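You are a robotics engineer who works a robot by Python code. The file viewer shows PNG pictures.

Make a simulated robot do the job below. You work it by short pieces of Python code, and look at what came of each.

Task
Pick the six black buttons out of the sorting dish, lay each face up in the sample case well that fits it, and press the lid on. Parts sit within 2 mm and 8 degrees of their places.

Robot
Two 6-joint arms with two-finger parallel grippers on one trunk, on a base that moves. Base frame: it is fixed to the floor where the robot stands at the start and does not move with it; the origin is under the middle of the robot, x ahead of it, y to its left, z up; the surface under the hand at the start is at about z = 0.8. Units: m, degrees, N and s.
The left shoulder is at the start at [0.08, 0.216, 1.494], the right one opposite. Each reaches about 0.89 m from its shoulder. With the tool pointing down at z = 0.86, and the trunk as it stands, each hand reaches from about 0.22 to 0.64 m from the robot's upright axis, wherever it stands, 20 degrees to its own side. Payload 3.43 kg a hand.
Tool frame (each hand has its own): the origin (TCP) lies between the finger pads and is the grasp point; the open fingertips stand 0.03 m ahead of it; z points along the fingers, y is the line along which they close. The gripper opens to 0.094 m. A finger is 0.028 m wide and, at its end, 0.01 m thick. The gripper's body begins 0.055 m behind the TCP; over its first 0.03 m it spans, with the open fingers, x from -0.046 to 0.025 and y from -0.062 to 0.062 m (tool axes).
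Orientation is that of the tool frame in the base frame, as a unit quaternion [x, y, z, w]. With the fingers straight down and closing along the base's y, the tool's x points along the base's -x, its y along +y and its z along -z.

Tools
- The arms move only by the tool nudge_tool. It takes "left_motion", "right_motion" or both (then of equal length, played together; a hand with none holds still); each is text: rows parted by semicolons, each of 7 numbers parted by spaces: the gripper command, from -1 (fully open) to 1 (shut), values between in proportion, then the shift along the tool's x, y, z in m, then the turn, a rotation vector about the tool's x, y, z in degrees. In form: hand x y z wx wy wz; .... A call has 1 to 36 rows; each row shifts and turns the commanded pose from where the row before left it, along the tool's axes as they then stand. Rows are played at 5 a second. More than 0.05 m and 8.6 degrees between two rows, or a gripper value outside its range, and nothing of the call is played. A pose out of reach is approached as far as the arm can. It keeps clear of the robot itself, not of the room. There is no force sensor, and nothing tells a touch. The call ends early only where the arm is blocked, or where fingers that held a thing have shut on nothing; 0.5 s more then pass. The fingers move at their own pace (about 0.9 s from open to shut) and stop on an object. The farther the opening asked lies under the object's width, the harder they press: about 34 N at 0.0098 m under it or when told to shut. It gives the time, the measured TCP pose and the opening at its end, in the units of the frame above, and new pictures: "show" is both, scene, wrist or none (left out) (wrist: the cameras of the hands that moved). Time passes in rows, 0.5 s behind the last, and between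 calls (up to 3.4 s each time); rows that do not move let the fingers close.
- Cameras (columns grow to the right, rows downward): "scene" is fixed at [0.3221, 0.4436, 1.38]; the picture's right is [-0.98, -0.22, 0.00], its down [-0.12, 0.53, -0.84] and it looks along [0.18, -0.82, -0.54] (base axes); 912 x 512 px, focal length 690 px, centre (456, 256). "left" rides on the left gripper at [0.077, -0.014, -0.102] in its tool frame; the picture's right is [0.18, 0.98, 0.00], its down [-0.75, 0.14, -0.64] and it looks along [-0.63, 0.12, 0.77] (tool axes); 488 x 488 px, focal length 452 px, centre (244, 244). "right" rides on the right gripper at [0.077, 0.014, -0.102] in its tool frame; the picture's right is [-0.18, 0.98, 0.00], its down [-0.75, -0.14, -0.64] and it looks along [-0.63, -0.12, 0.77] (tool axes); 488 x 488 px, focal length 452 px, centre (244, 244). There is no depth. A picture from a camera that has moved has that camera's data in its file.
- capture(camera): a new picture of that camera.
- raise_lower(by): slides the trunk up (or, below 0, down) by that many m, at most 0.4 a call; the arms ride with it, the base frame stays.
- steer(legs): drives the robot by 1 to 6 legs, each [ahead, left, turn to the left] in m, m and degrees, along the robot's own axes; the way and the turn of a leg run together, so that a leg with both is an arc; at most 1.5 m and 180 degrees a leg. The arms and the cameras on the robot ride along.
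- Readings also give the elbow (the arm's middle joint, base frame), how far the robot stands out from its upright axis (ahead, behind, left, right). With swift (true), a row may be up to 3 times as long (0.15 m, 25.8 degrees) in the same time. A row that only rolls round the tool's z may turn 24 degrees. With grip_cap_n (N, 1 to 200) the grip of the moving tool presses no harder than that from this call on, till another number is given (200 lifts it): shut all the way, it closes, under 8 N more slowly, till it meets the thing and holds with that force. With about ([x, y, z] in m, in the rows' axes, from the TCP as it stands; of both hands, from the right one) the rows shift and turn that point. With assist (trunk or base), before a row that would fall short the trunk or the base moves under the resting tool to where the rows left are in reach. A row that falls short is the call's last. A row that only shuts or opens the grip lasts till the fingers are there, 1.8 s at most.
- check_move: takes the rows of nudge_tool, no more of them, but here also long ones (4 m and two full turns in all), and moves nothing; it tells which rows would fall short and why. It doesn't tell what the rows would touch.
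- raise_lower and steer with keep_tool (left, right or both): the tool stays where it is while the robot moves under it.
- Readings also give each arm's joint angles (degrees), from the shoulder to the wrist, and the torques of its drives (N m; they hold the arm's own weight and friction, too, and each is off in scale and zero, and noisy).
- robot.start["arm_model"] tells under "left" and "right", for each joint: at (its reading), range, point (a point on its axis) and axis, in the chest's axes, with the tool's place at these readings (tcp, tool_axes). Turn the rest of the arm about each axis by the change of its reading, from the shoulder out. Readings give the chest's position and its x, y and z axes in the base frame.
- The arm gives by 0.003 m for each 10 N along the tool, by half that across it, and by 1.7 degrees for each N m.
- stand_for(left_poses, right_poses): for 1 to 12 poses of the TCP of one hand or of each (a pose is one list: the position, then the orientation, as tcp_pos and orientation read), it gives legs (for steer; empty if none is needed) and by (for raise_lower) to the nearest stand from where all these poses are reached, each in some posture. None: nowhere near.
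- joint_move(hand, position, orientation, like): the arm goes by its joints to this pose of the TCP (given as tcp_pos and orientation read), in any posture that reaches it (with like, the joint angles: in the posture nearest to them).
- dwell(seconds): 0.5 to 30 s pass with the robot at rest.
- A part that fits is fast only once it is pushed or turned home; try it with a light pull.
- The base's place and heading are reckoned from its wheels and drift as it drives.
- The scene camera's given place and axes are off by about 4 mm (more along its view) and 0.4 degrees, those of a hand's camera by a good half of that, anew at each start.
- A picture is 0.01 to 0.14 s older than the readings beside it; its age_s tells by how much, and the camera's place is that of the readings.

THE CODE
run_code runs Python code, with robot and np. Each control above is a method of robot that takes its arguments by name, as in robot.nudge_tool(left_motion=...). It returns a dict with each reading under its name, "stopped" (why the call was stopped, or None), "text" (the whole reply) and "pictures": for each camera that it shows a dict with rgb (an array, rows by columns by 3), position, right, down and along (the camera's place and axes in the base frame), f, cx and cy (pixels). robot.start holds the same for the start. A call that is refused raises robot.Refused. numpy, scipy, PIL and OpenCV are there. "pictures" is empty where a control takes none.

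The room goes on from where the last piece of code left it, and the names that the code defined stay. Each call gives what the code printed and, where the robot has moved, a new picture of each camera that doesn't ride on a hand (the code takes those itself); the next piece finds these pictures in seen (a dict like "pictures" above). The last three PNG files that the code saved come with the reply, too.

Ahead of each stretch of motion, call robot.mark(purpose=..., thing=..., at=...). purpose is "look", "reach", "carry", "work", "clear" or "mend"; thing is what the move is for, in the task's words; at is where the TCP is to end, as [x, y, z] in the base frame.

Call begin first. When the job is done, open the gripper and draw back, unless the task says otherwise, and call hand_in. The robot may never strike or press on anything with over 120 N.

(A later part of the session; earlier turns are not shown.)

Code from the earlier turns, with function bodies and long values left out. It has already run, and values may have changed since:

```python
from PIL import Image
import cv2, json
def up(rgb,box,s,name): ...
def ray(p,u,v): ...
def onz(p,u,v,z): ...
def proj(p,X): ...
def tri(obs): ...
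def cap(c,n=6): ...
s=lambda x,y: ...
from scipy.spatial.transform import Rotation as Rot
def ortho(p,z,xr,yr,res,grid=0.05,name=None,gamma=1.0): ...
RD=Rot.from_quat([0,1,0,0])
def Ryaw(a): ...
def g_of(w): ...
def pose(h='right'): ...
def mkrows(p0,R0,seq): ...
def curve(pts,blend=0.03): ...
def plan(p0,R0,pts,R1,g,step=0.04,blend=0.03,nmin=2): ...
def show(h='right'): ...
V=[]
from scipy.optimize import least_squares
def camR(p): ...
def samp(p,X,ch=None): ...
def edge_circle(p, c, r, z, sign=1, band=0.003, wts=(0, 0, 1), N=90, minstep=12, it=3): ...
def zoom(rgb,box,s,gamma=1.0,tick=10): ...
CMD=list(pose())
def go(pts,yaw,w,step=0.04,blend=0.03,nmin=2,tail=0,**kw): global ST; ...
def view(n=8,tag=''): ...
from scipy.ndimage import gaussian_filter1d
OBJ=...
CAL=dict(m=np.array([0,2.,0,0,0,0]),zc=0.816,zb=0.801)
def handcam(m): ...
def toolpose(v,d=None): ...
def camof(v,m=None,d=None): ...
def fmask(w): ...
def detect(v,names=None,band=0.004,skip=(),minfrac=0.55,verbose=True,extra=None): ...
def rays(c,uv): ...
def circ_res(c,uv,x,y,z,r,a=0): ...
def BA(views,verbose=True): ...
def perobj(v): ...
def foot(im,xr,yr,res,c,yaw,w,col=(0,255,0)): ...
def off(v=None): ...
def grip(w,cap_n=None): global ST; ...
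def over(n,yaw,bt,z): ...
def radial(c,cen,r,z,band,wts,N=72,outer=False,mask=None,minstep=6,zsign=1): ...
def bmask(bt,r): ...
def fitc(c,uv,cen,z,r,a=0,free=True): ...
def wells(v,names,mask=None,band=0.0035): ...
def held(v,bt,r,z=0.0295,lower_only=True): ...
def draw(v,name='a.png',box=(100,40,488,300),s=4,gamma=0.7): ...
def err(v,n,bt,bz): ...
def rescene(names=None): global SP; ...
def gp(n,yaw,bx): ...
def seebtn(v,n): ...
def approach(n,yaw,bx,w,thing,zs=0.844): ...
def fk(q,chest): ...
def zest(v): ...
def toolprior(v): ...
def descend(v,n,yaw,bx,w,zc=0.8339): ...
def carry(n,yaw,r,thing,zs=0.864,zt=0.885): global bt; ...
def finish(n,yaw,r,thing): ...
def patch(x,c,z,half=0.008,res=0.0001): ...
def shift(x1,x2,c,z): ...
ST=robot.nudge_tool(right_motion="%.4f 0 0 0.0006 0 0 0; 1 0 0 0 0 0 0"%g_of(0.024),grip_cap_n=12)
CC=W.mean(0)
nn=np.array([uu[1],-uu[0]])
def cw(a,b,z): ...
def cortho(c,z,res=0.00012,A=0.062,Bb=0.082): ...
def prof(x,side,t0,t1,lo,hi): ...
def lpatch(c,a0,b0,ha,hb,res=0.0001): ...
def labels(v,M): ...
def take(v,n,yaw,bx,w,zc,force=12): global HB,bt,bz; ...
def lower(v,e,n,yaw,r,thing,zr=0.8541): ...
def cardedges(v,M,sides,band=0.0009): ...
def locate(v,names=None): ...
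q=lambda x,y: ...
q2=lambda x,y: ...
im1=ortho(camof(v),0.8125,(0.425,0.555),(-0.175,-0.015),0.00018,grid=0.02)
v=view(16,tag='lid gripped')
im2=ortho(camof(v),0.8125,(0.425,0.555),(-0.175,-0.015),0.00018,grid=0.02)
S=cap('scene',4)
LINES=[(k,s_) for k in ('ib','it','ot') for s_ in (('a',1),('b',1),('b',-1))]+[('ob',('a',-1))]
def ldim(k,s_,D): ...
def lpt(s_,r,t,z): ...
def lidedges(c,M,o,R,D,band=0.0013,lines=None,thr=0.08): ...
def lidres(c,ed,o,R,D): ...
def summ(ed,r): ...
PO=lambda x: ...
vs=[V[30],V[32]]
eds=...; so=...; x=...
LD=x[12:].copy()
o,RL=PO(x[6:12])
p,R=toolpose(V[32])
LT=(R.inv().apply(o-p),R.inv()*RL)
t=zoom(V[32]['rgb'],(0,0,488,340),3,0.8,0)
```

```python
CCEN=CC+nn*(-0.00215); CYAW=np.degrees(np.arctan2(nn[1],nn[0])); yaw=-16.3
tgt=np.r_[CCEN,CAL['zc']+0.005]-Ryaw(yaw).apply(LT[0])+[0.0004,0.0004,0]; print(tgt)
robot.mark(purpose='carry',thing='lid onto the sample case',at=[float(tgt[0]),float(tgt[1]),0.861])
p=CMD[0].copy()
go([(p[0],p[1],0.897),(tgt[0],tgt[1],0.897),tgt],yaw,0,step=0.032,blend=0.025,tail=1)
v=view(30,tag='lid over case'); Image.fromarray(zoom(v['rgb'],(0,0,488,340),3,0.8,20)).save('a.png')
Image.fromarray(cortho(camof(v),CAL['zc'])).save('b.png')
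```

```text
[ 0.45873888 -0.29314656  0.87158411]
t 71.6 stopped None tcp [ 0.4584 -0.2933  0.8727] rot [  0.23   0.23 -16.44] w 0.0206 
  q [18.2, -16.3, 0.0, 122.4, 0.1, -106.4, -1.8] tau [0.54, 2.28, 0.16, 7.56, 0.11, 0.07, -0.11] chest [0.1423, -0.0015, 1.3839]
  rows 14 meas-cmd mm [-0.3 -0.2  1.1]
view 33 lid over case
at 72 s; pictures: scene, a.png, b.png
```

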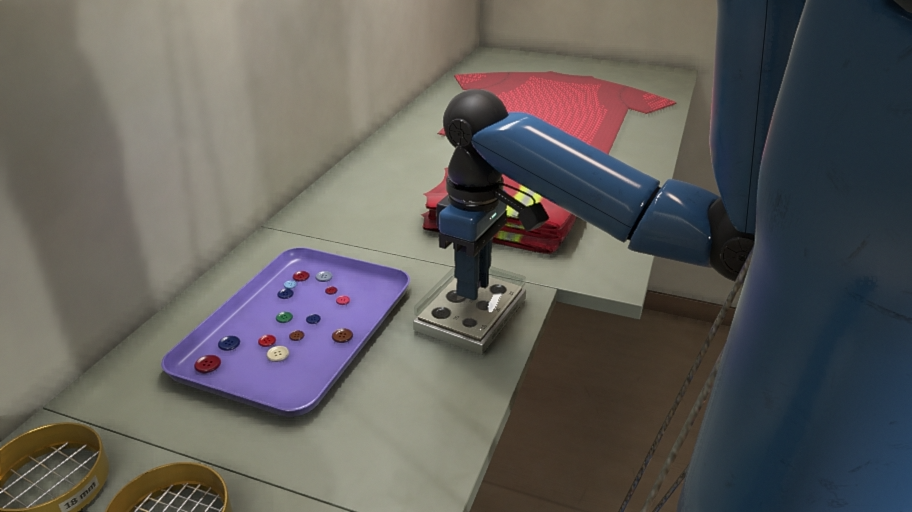

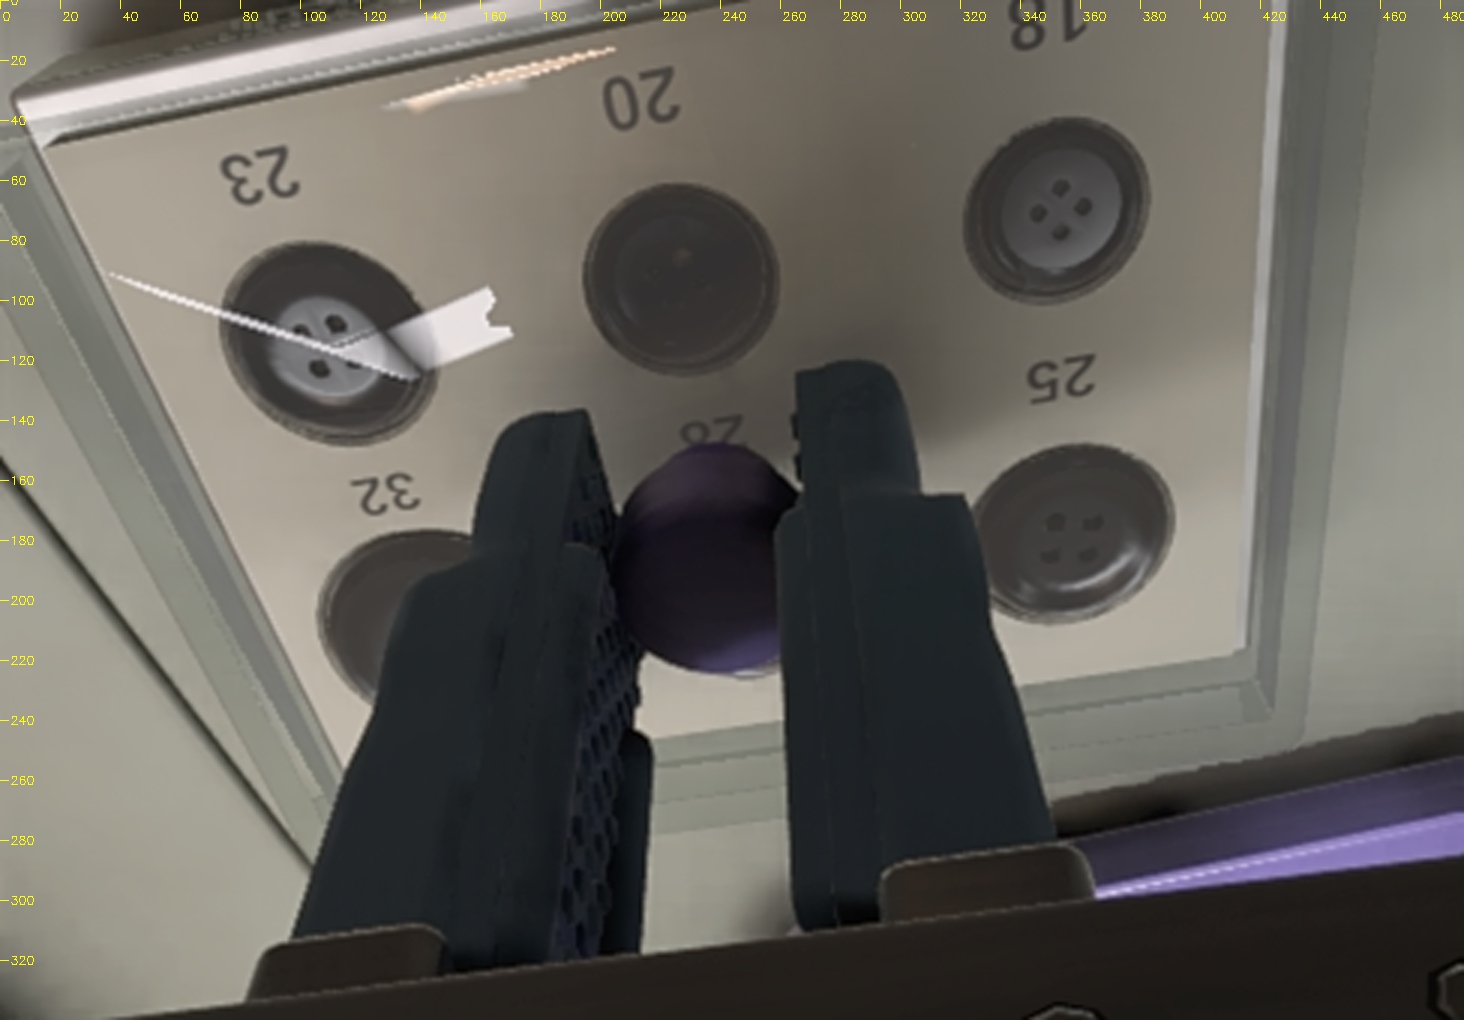

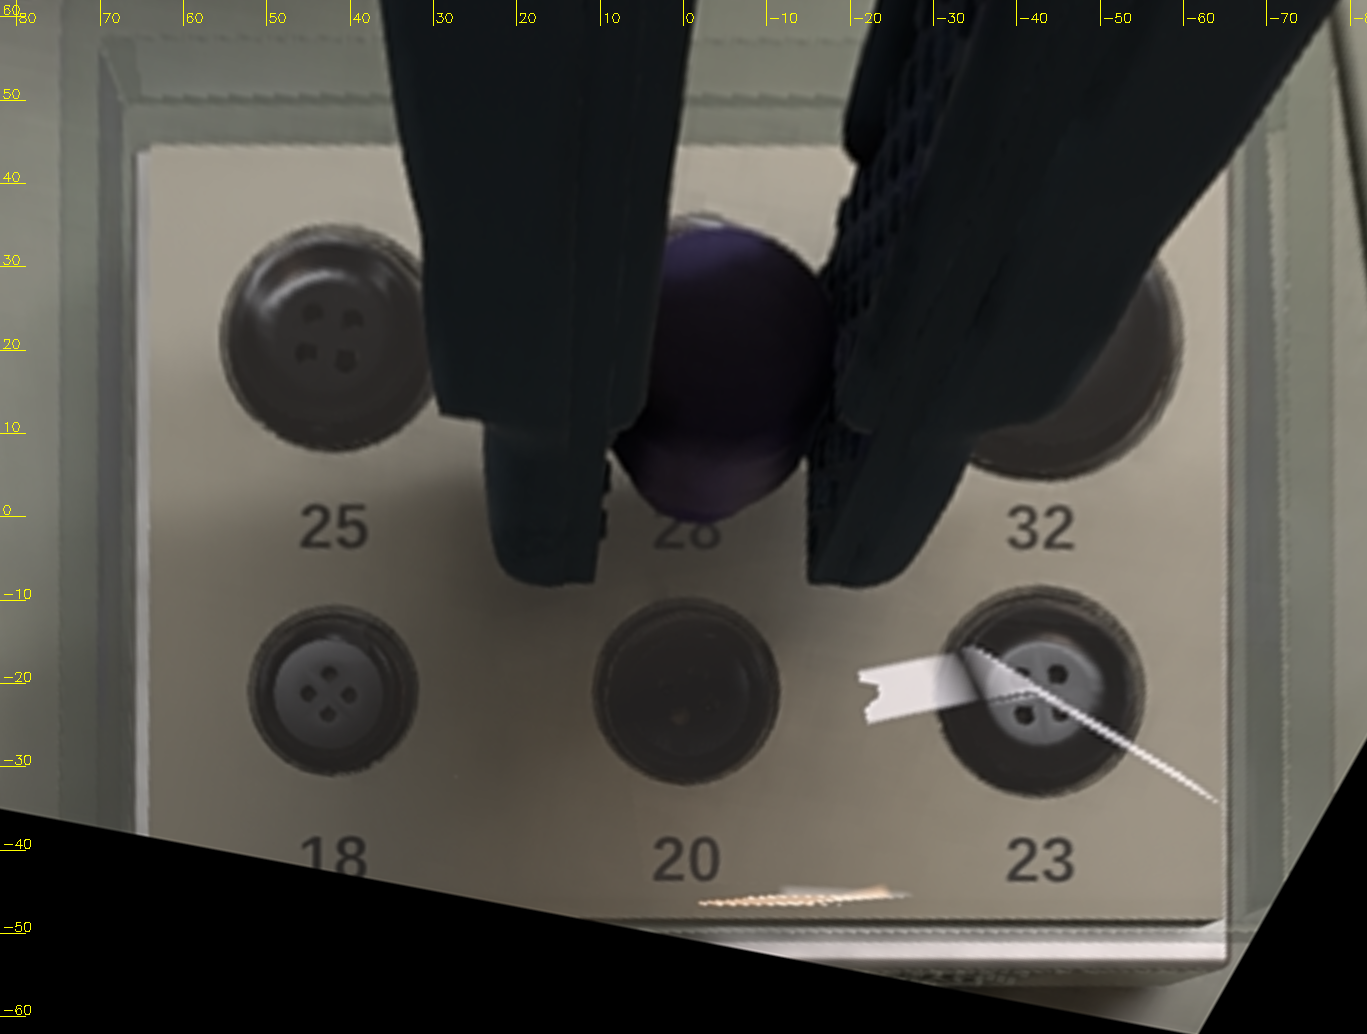

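```python
SIDES=[('a',1),('a',-1),('b',1)]
def liderr(v,refit=True):
    locate(v); wells(v,['w18','w20','w25','w23'],None,0.0015); locate(v)
    p,R=toolpose(v); o=p+R.apply(LT[0]); RL=R*LT[1]
    ed=lidedges(camof(v),fmask(v['w']),o,RL,LD,band=0.0007,lines=LINES[:-1]); print(summ(ed,lidres(camof(v),ed,o,RL,LD)))
    e=o-np.r_[CCEN,CAL['zc']]; w=(RL*Rot.from_euler('z',-CYAW,degrees=True)).as_rotvec(degrees=True)
    print('tcp',p.round(4),'off',(off(v)*1000).round(2),'lid-card mm',(e*1000).round(2),'rot',w.round(2)); return e,w
e,w=liderr(v)
```

```text
locate [ 0.37  0.16 -1.08 -0.01  0.03  0.01] {'20': [0.1, -0.1], '23': [-0.2, -0.1]} {('a', 1): (4, 0.09), ('a', -1): (11, 0.3), ('b', 1): (10, -0.0)}
    w18 [ 0.11 -0.09] d 20.37 70 72
    w20 [ 0.01 -0.09] d 22.4 71 71
    w25 [0.05 0.07] d 27.2 30 31
    w23 [0.02 0.17] d 25.32 68 72
locate [ 0.32  0.3  -0.99 -0.1   0.04  0.03] {'20': [0.2, -0.2], '23': [0.0, -0.3]} {('a', 1): (4, 0.04), ('a', -1): (16, 0.42), ('b', 1): (9, 0.03)}
{'iba+1': (2, -0.03), 'ibb+1': (12, 0.05), 'ibb-1': (9, 0.0), 'ita+1': (2, 0.28), 'itb+1': (13, -0.05), 'itb-1': (2, -0.33), 'ota+1': (2, -0.02), 'otb+1': (13, 0.0), 'otb-1': (8, -0.02), 'oba-1': (0, 9.0)}
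tcp [ 0.4587 -0.293   0.8715] off [-0.07  0.17 -0.05] lid-card mm [0.12 0.66 4.94] rot [ 0.41  0.03 -0.01]
at 72 s; pictures: none, as the robot has not moved
```

```python
R1=Rot.from_rotvec([-0.25,0,0],degrees=True)*CMD[1]
go([CMD[0]+[-0.0001,-0.0004,-0.0040]],R1,0,step=0.01,tail=1)
v=view(24,tag='lid at case'); e,w=liderr(v); Image.fromarray(cortho(camof(v),CAL['zc'])).save('b.png')
```

```text
t 72.3 stopped None tcp [ 0.4588 -0.2936  0.8695] rot [ -0.34   0.   -16.44] w 0.0206 
  q [17.8, -16.5, 0.0, 121.9, -0.3, -105.4, -1.5] tau [0.79, 3.01, 0.08, 7.46, 0.05, 0.03, -0.09] chest [0.1422, -0.0014, 1.3839]
  rows 3 meas-cmd mm [ 0.2 -0.1  1.9]
view 34 lid at case
locate [ 0.41  0.3  -1.2  -0.03  0.02  0.02] {'20': [0.3, -0.1], '23': [-0.2, -0.0]} {('a', 1): (4, 0.04), ('a', -1): (8, 0.08), ('b', 1): (10, 0.04)}
    w18 [ 0.   -0.04] d 20.42 68 72
    w20 [-0.07 -0.04] d 22.42 69 71
    w25 [0.   0.08] d 27.2 31 31
    w23 [-0.04  0.18] d 25.35 69 72
locate [ 0.42  0.39 -1.12 -0.1   0.04  0.03] {'20': [0.3, -0.1], '23': [0.1, -0.1]} {('a', 1): (4, 0.07), ('a', -1): (9, 0.15), ('b', 1): (10, 0.05)}
{'iba+1': (2, -0.05), 'ibb+1': (13, -0.2), 'ibb-1': (0, 9.0), 'ita+1': (2, 0.25), 'itb+1': (13, -0.05), 'itb-1': (3, -0.7), 'ota+1': (2, 0.13), 'otb+1': (13, 0.0), 'otb-1': (8, 0.0), 'oba-1': (0, 9.0)}
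tcp [ 0.4589 -0.2928  0.8681] off [0.25 0.79 0.51] lid-card mm [0.45 0.49 1.51] rot [-0.11 -0.11 -0.01]
at 72 s; pictures: scene, b.png
```

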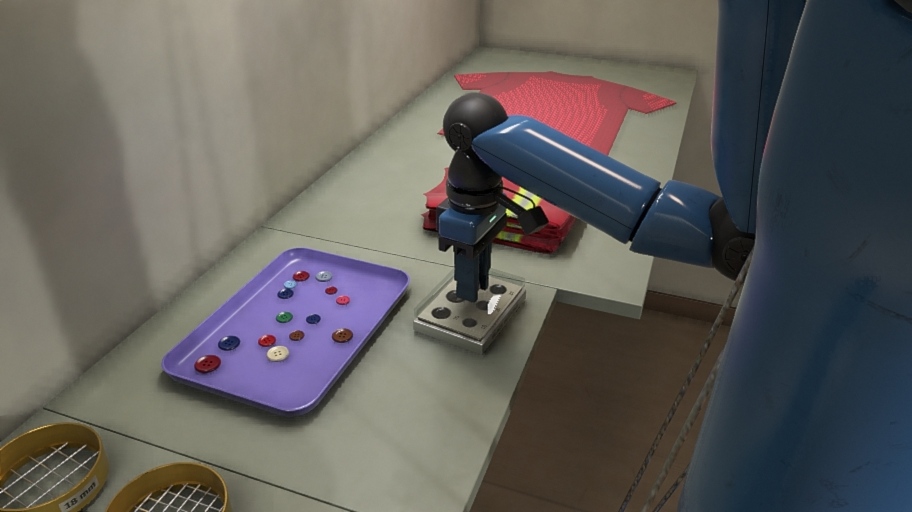

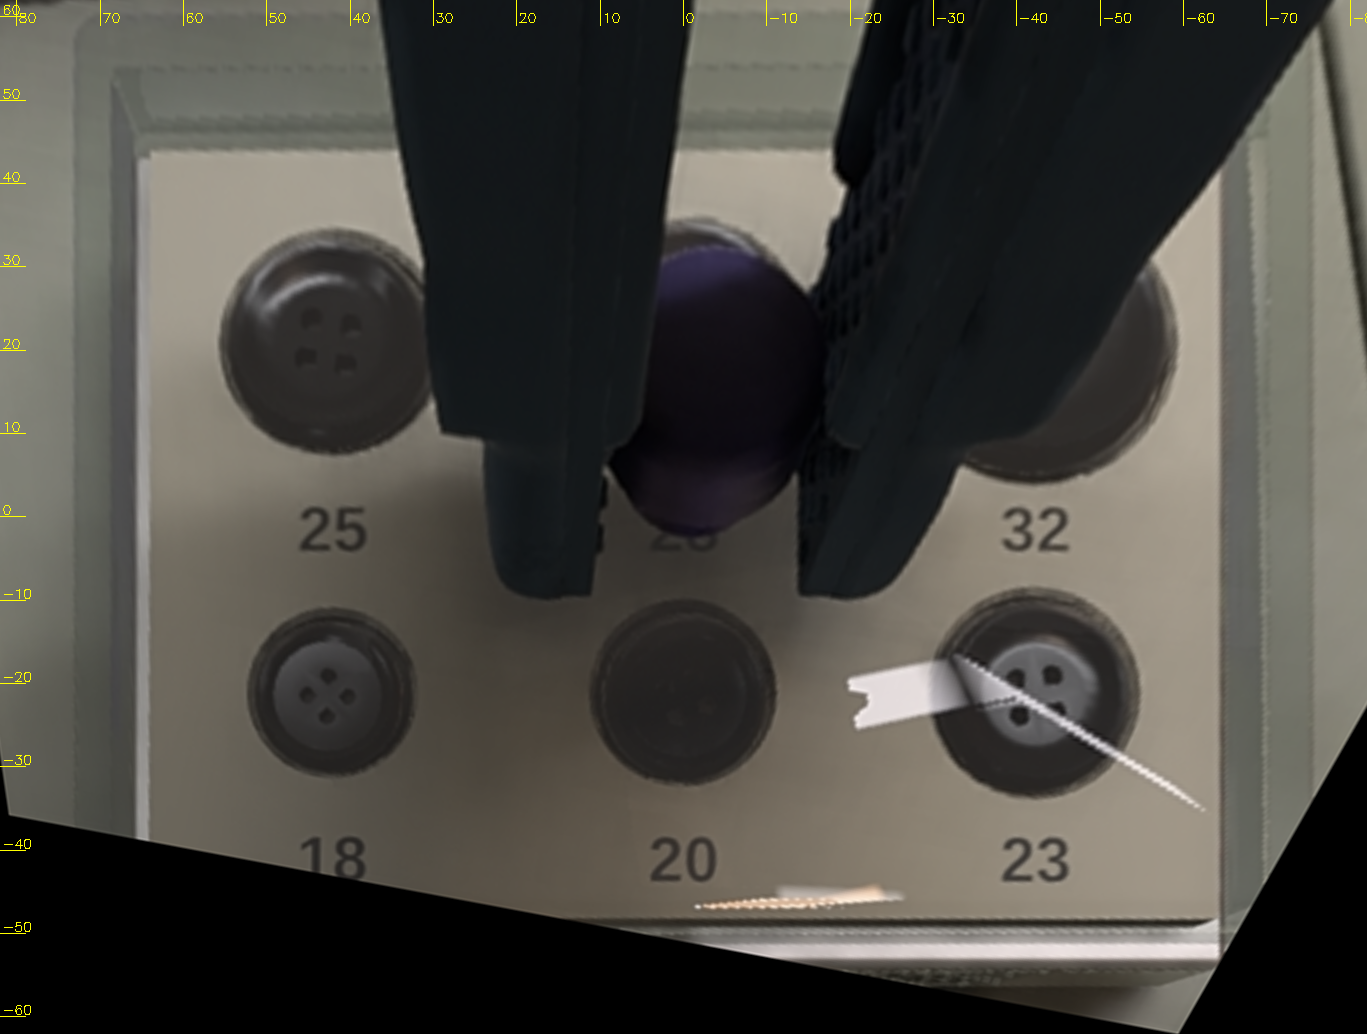

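```python
def steps(ds,w=0,**kw):
    global ST
    seq=[];p=CMD[0].copy()
    for d in ds: p=p+np.array(d)/1000; seq.append((p,CMD[1],g_of(w)))
    ST=robot.nudge_tool(right_motion=mkrows(CMD[0],CMD[1],seq),**kw); CMD[0]=p; show(); print('  meas-cmd mm',((pose()[0]-CMD[0])*1000).round(1))
steps([(-0.45,-0.55,-0.3),(0,0,-0.7),(0,0,-1.5),(0,0,-2),(0,0,-1.5)])
v=view(24,tag='lid entering'); e,w=liderr(v); Image.fromarray(cortho(camof(v),CAL['zc'])).save('b.png')
S=cap('scene',4); Image.fromarray(zoom(S['rgb'],(400,255,540,365),8,0.8)).save('c.png')
```

```text
t 73.5 stopped None tcp [ 0.4581 -0.2946  0.8636] rot [ -0.34   0.   -16.44] w 0.0206 
  q [18.1, -16.7, 0.0, 121.1, -0.3, -104.4, -1.8] tau [0.81, 2.16, 0.02, 6.95, 0.05, 0.09, -0.11] chest [0.1421, -0.0013, 1.3839]
  meas-cmd mm [-0.1 -0.5  2. ]
view 35 lid entering
locate [ 0.73  0.33 -2.11 -0.1  -0.28 -0.04] {'20': [1.6, -0.3], '23': [0.1, 0.1]} {('a', 1): (5, -0.36), ('a', -1): (16, -0.08), ('b', 1): (20, 0.07)}
    w18 [-0.33 -0.8 ] d 20.23 67 72
    w20 [-0.28 -0.44] d 22.29 47 48
    w25 [-0.58 -0.65] d 27.2 33 33
    w23 [-0.16  0.12] d 25.13 67 69
locate [ 0.81  1.04 -1.17 -0.26 -0.01 -0.05] {'20': [0.3, -0.1], '23': [-0.1, -0.2]} {('a', 1): (5, -0.04), ('a', -1): (16, 0.35), ('b', 1): (18, 0.96)}
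{'iba+1': (0, 9.0), 'ibb+1': (0, 9.0), 'ibb-1': (0, 9.0), 'ita+1': (2, 0.13), 'itb+1': (11, 0.05), 'itb-1': (8, -0.15), 'ota+1': (2, -0.02), 'otb+1': (13, -0.0), 'otb-1': (8, -0.02), 'oba-1': (0, 9.0)}
tcp [ 0.4585 -0.2937  0.8629] off [0.29 0.38 1.29] lid-card mm [ 0.09 -0.61 -3.71] rot [-0.29 -0.18 -0.06]
at 74 s; pictures: scene, b.png, c.png
```

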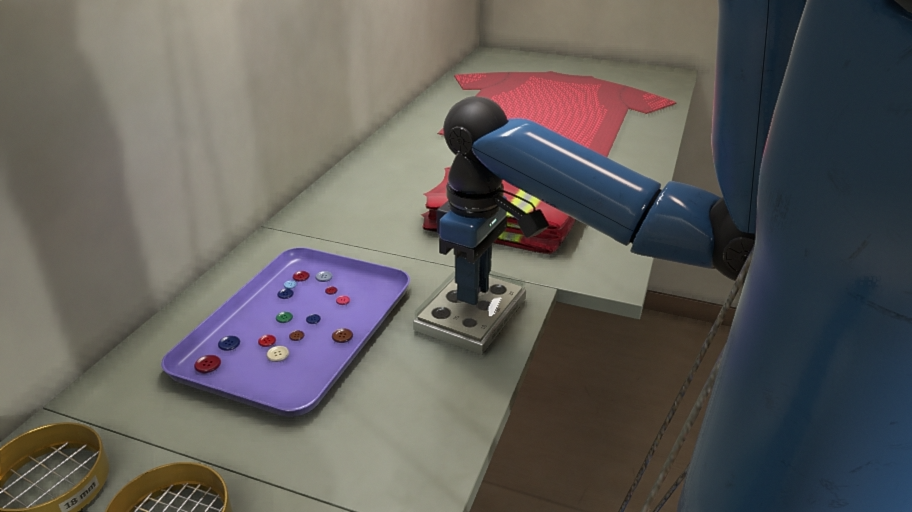

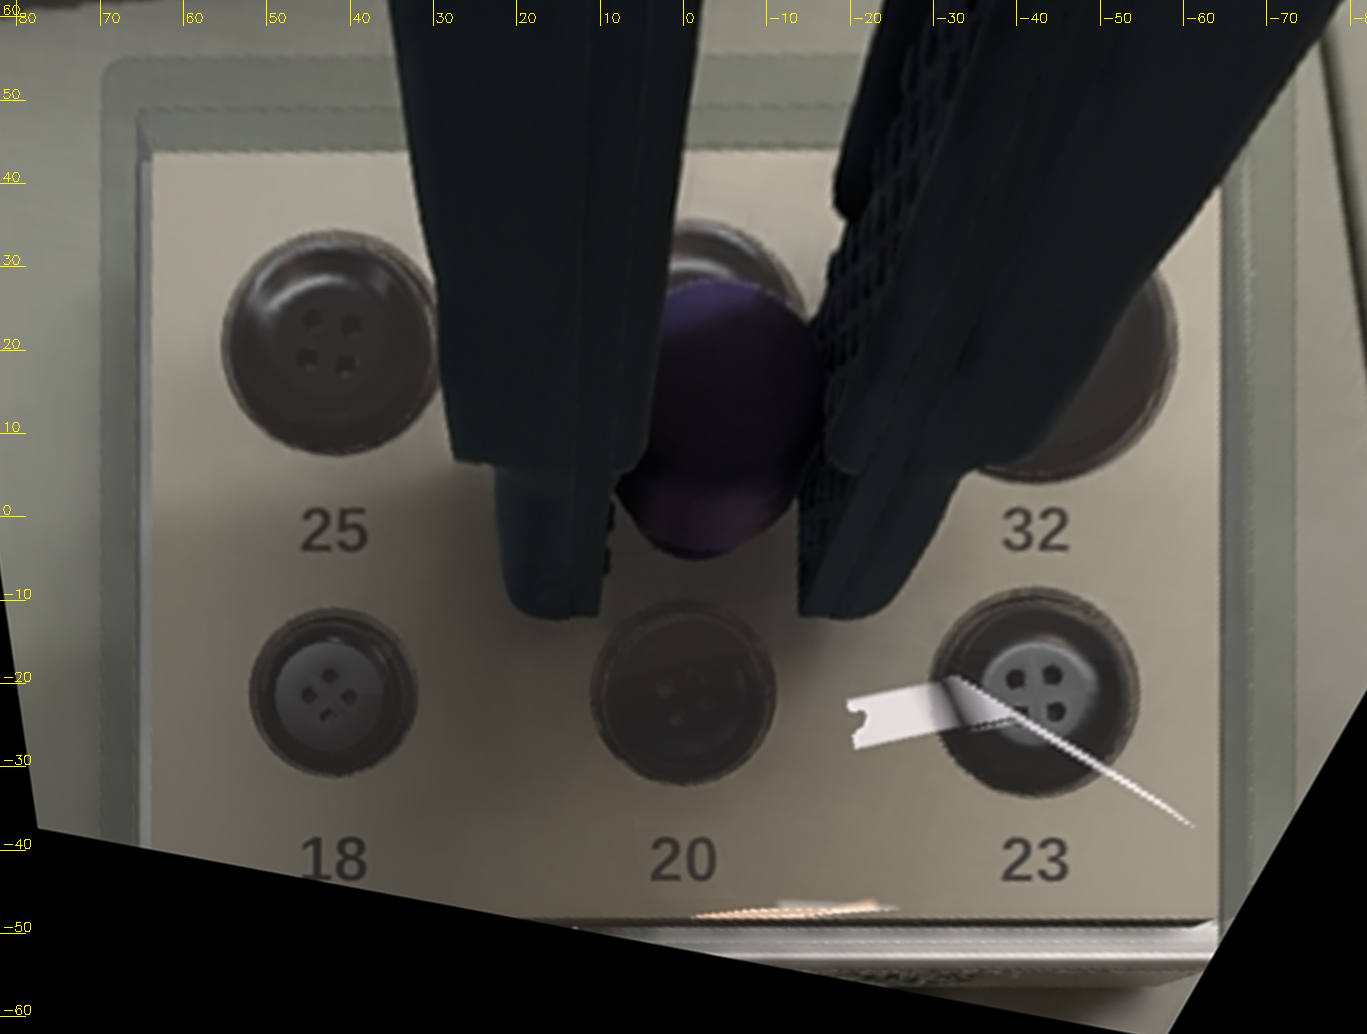

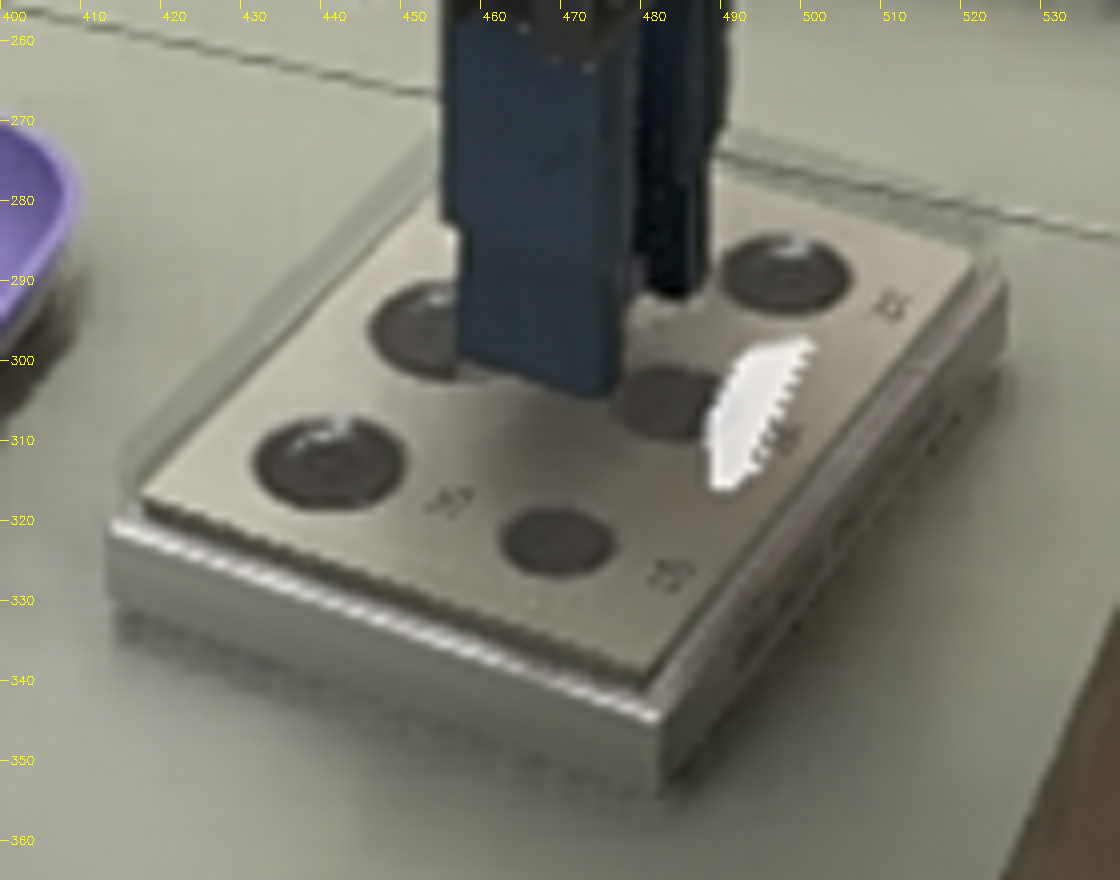

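```python
SIDES=[('a',1),('a',-1)]
robot.mark(purpose='work',thing='lid: press it home',at=[float(CMD[0][0]),float(CMD[0][1]),0.861])
steps([(0,0.2,-1.5),(0,0,-2),(0,0,-2),(0,0,-2),(0,0,-1.5),(0,0,0)])
v=view(24,tag='lid pressed'); e,w=liderr(v); Image.fromarray(cortho(camof(v),CAL['zc'])).save('b.png')
S=cap('scene',4); Image.fromarray(zoom(S['rgb'],(400,255,540,365),8,0.8)).save('c.png')
```

```text
t 74.8 stopped None tcp [ 0.4582 -0.2945  0.8616] rot [ -0.34  -0.23 -16.32] w 0.0206 
  q [18.3, -16.7, 0.0, 120.7, -0.2, -103.8, -2.0] tau [1.11, -0.87, 0.17, 0.82, -0.31, 0.26, -0.12] chest [0.141, 0.0012, 1.3836]
  meas-cmd mm [ 0.  -0.6  9. ]
view 36 lid pressed
locate [ 0.42  0.41  0.47 -0.   -0.02 -0.02] {'20': [0.1, -0.1], '23': [-0.1, -0.0]} {('a', 1): (4, -0.08), ('a', -1): (18, 0.04)}
    w18 [-0.03 -0.05] d 20.4 66 72
    w20 [-0.01 -0.06] d 22.46 44 46
    w25 [-0.09  0.09] d 27.2 31 31
    w23 [-0.03  0.18] d 25.37 60 66
locate [ 0.42  0.49  0.61 -0.06  0.01 -0.02] {'20': [0.3, -0.1], '23': [0.1, -0.1]} {('a', 1): (4, 0.0), ('a', -1): (8, 0.12)}
{'iba+1': (0, 9.0), 'ibb+1': (1, 0.75), 'ibb-1': (0, 9.0), 'ita+1': (2, -0.23), 'itb+1': (11, 0.0), 'itb-1': (4, -0.52), 'ota+1': (2, -0.32), 'otb+1': (13, -0.05), 'otb-1': (8, -0.03), 'oba-1': (0, 9.0)}
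tcp [ 0.4583 -0.2933  0.862 ] off [0.13 0.57 9.38] lid-card mm [ 0.12 -0.12 -4.62] rot [-0.16 -0.43  0.01]
at 75 s; pictures: scene, b.png, c.png
```

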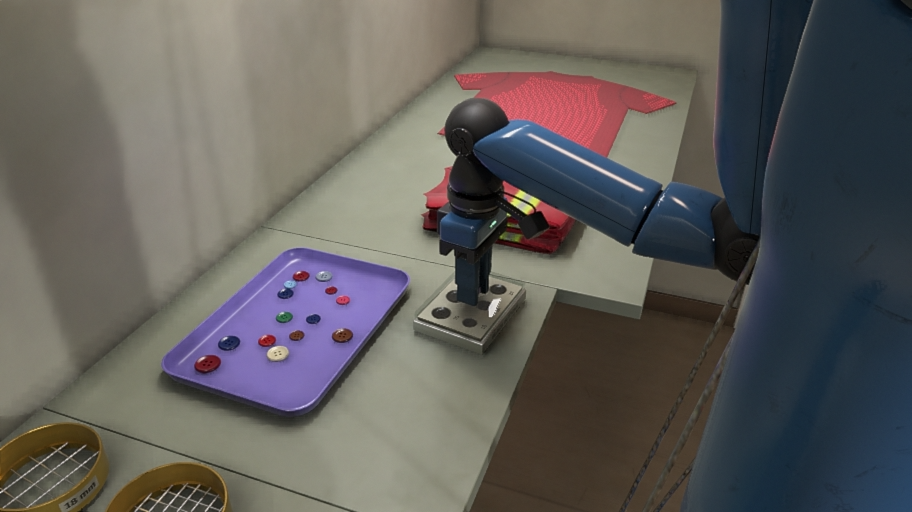

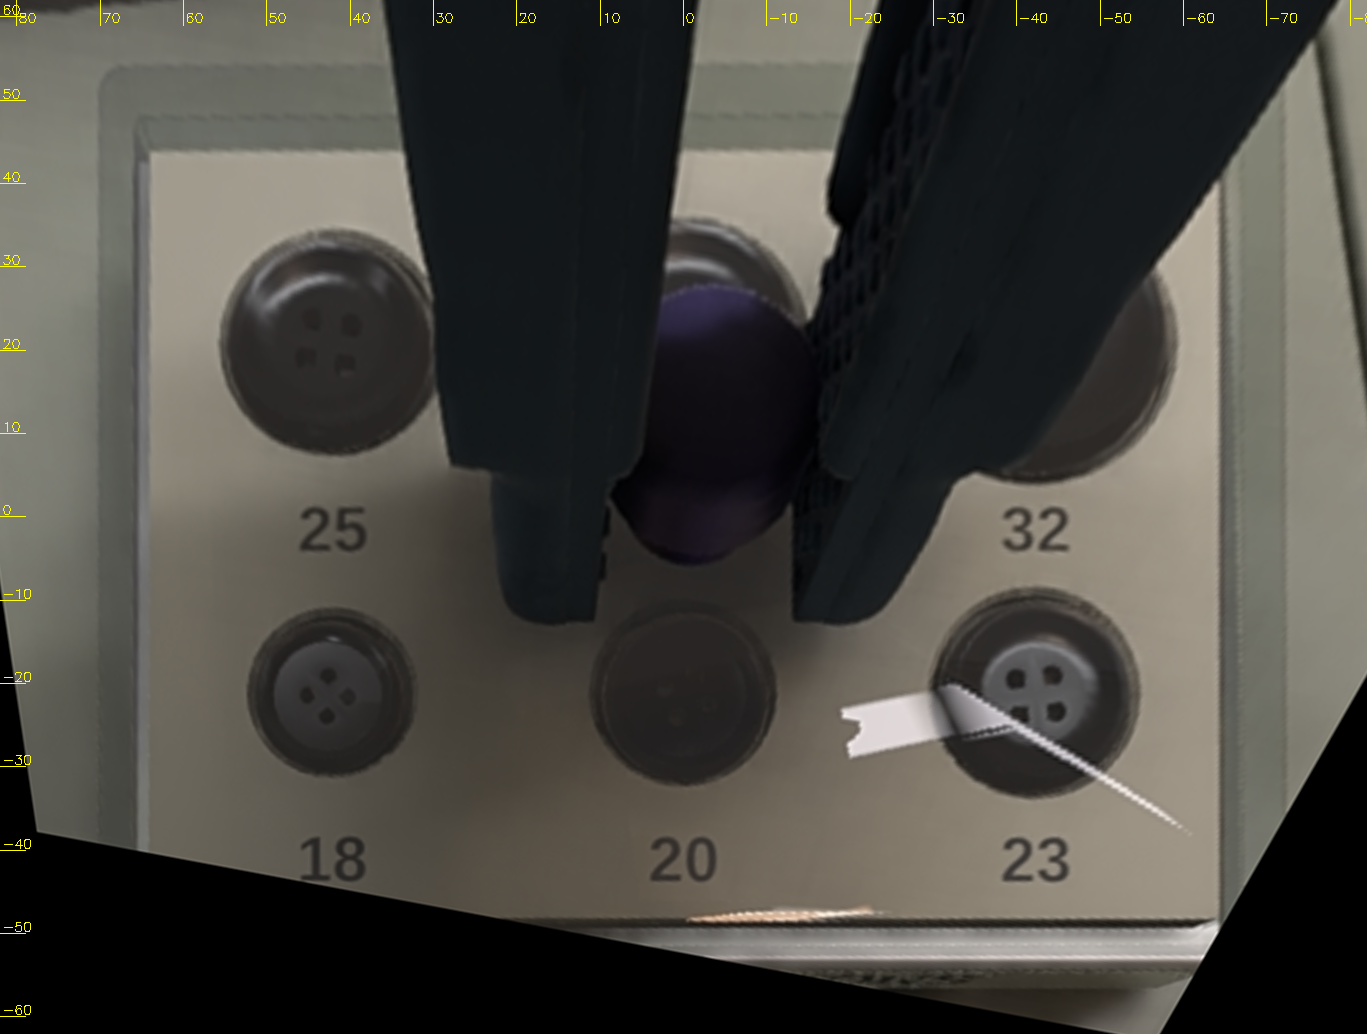

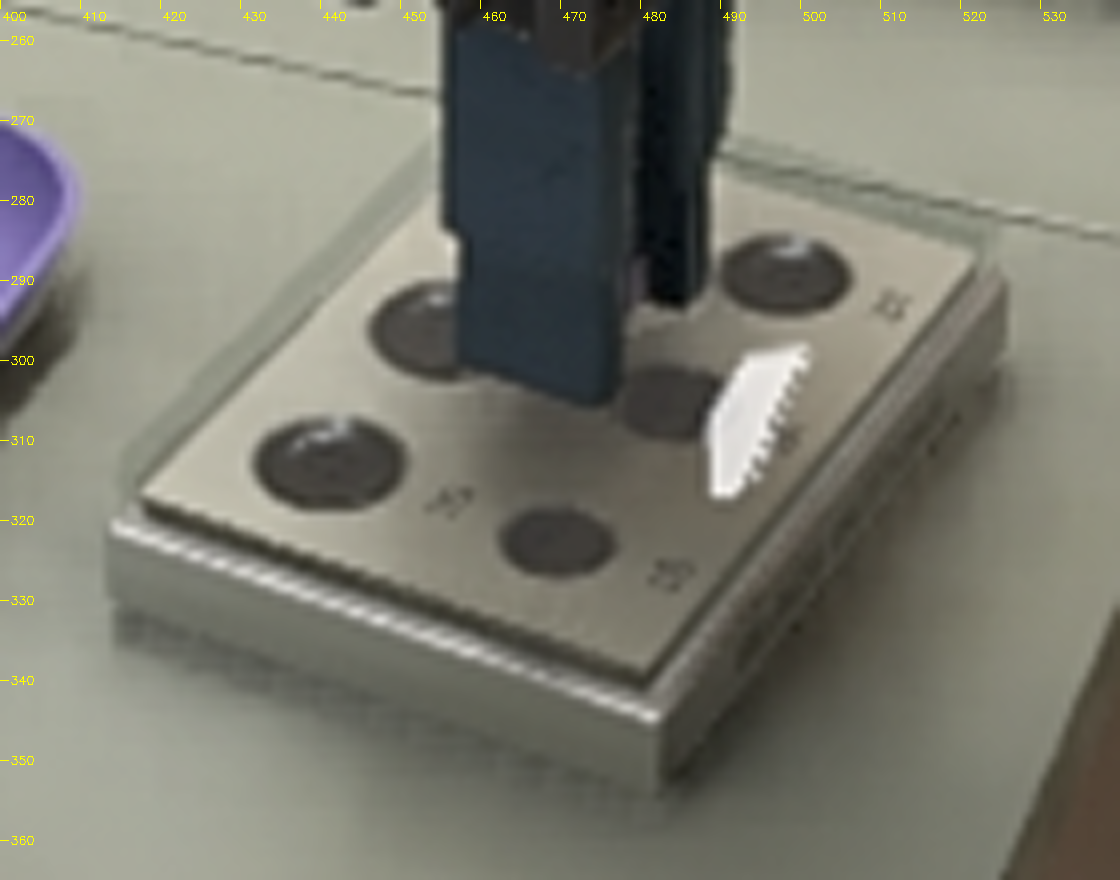

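```python
steps([(0,0,-2),(0,0,-2),(0,0,-1),(0,0,0)])
v=view(24,tag='lid pressed 2'); e,w=liderr(v)
Image.fromarray(np.vstack([zoom(V[k]['rgb'],(0,0,488,290),2,0.8,0) for k in (36,37)])).save('b.png')
```

```text
t 75.7 stopped None tcp [ 0.4582 -0.2932  0.8628] rot [ -0.46  -0.46 -16.32] w 0.0206 
  q [18.1, -16.8, 0.0, 120.6, -0.4, -103.3, -1.8] tau [0.37, -3.66, 0.29, -2.03, 0.18, 0.16, -0.06] chest [0.14, 0.0002, 1.3843]
  meas-cmd mm [ 0.   0.7 15.2]
view 37 lid pressed 2
locate [ 0.92  0.45 -0.48  0.01 -0.01 -0.02] {'20': [0.1, -0.1], '23': [-0.1, -0.0]} {('a', 1): (5, -0.01), ('a', -1): (19, 0.05)}
    w18 [-0.05  0.11] d 20.41 63 72
    w20 [-0.    0.04] d 22.51 42 46
    w25 [-0.09  0.31] d 27.2 32 32
    w23 [0.05 0.17] d 25.33 62 66
locate [ 0.91  0.37 -0.48 -0.03 -0.01 -0.11] {'20': [0.1, -0.1], '23': [0.1, -0.2]} {('a', 1): (4, 0.04), ('a', -1): (8, 0.1)}
{'iba+1': (0, 9.0), 'ibb+1': (0, 9.0), 'ibb-1': (0, 9.0), 'ita+1': (2, 0.35), 'itb+1': (11, 0.4), 'itb-1': (7, -0.15), 'ota+1': (2, 0.25), 'otb+1': (13, 0.4), 'otb-1': (7, 0.5), 'oba-1': (0, 9.0)}
tcp [ 0.4583 -0.2932  0.861 ] off [ 0.07  0.65 13.42] lid-card mm [ 0.26 -0.2  -5.56] rot [-0.36 -0.67 -0.05]
at 76 s; pictures: scene, b.png
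```

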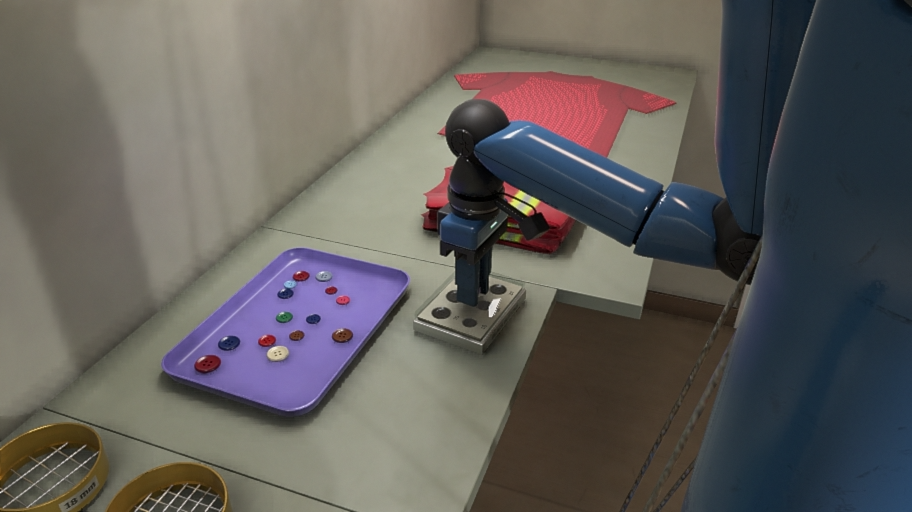

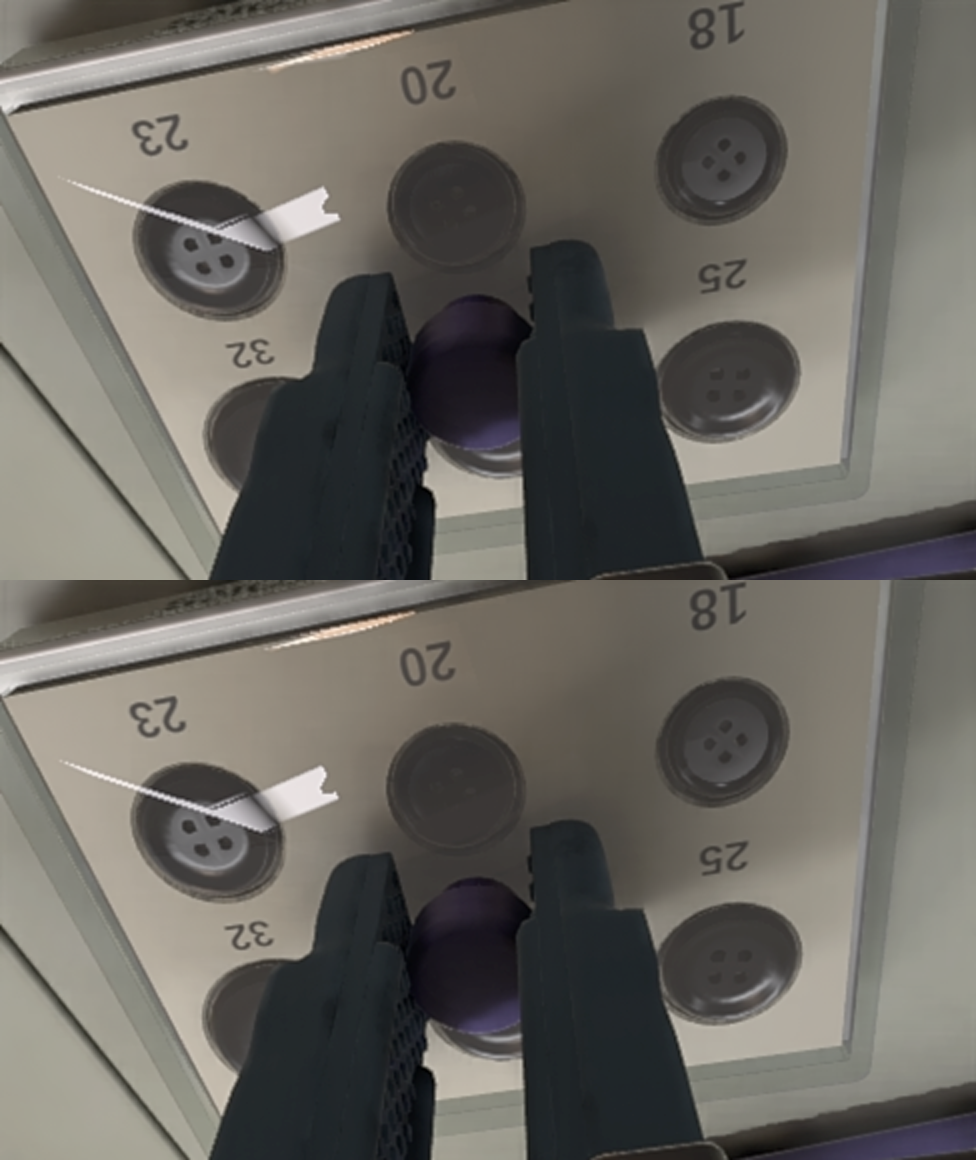

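```python
Sa=cap('scene',6)
robot.mark(purpose='work',thing='lid: light pull to check that it holds',at=[float(CMD[0][0]),float(CMD[0][1]),0.864])
steps([(0,0,4),(0,0,5),(0,0,4),(0,0,1.5),(0,0,1.5),(0,0,0)])
v=view(24,tag='lid pulled'); print(toolpose(v)[0])
Image.fromarray(np.vstack([zoom(V[k]['rgb'],(0,0,488,290),2,0.8,0) for k in (37,38)])).save('b.png')
Sb=cap('scene',6); Image.fromarray(np.hstack([zoom(S['rgb'],(400,255,540,365),6,0.8) for S in (Sa,Sb)])).save('c.png')
def pxshift(a,b,u,vv,h=14):
    A=cv2.resize(a[vv-h:vv+h,u-h:u+h,0].astype(np.float32),None,fx=8,fy=8,interpolation=cv2.INTER_CUBIC); Bq=cv2.resize(b[vv-h-6:vv+h+6,u-h-6:u+h+6,0].astype(np.float32),None,fx=8,fy=8,interpolation=cv2.INTER_CUBIC)
    _,mx,_,l=cv2.minMaxLoc(cv2.matchTemplate(Bq,A,cv2.TM_CCOEFF_NORMED)); return (np.array(l)-48)/8,round(mx,2)
for n,u,vv in [('23',80,67),('25',362,138),('32',125,177),('20',214,42)]: print('hand',n,pxshift(V[37]['rgb'],V[38]['rgb'],u,vv))
for u,vv in [(441,313),(470,323),(481,341)]: print('scene',pxshift(Sa['rgb'],Sb['rgb'],u,vv,9))
```

```text
t 77.4 stopped None tcp [ 0.4589 -0.2947  0.8634] rot [ -0.34   0.11 -16.32] w 0.0206 
  q [18.0, -16.6, 0.0, 121.0, -0.3, -104.4, -1.7] tau [0.63, 4.72, 0.26, 9.65, -0.03, -0.06, -0.12] chest [0.1436, -0.0005, 1.3824]
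  meas-cmd mm [ 0.7 -0.8 -0.2]
view 38 lid pulled
[ 0.45932114 -0.29350868  0.86284083]
hand 23 (array([0.625, 0.125]), 1.0)
hand 25 (array([0. , 0.5]), 0.99)
hand 32 (array([0.125, 0.5  ]), 0.99)
hand 20 (array([0.25 , 0.125]), 1.0)
scene (array([ 0.125, -0.875]), 0.99)
scene (array([-0.125, -1.125]), 0.99)
scene (array([ 0., -1.]), 0.97)
at 77 s; pictures: scene, b.png, c.png
```

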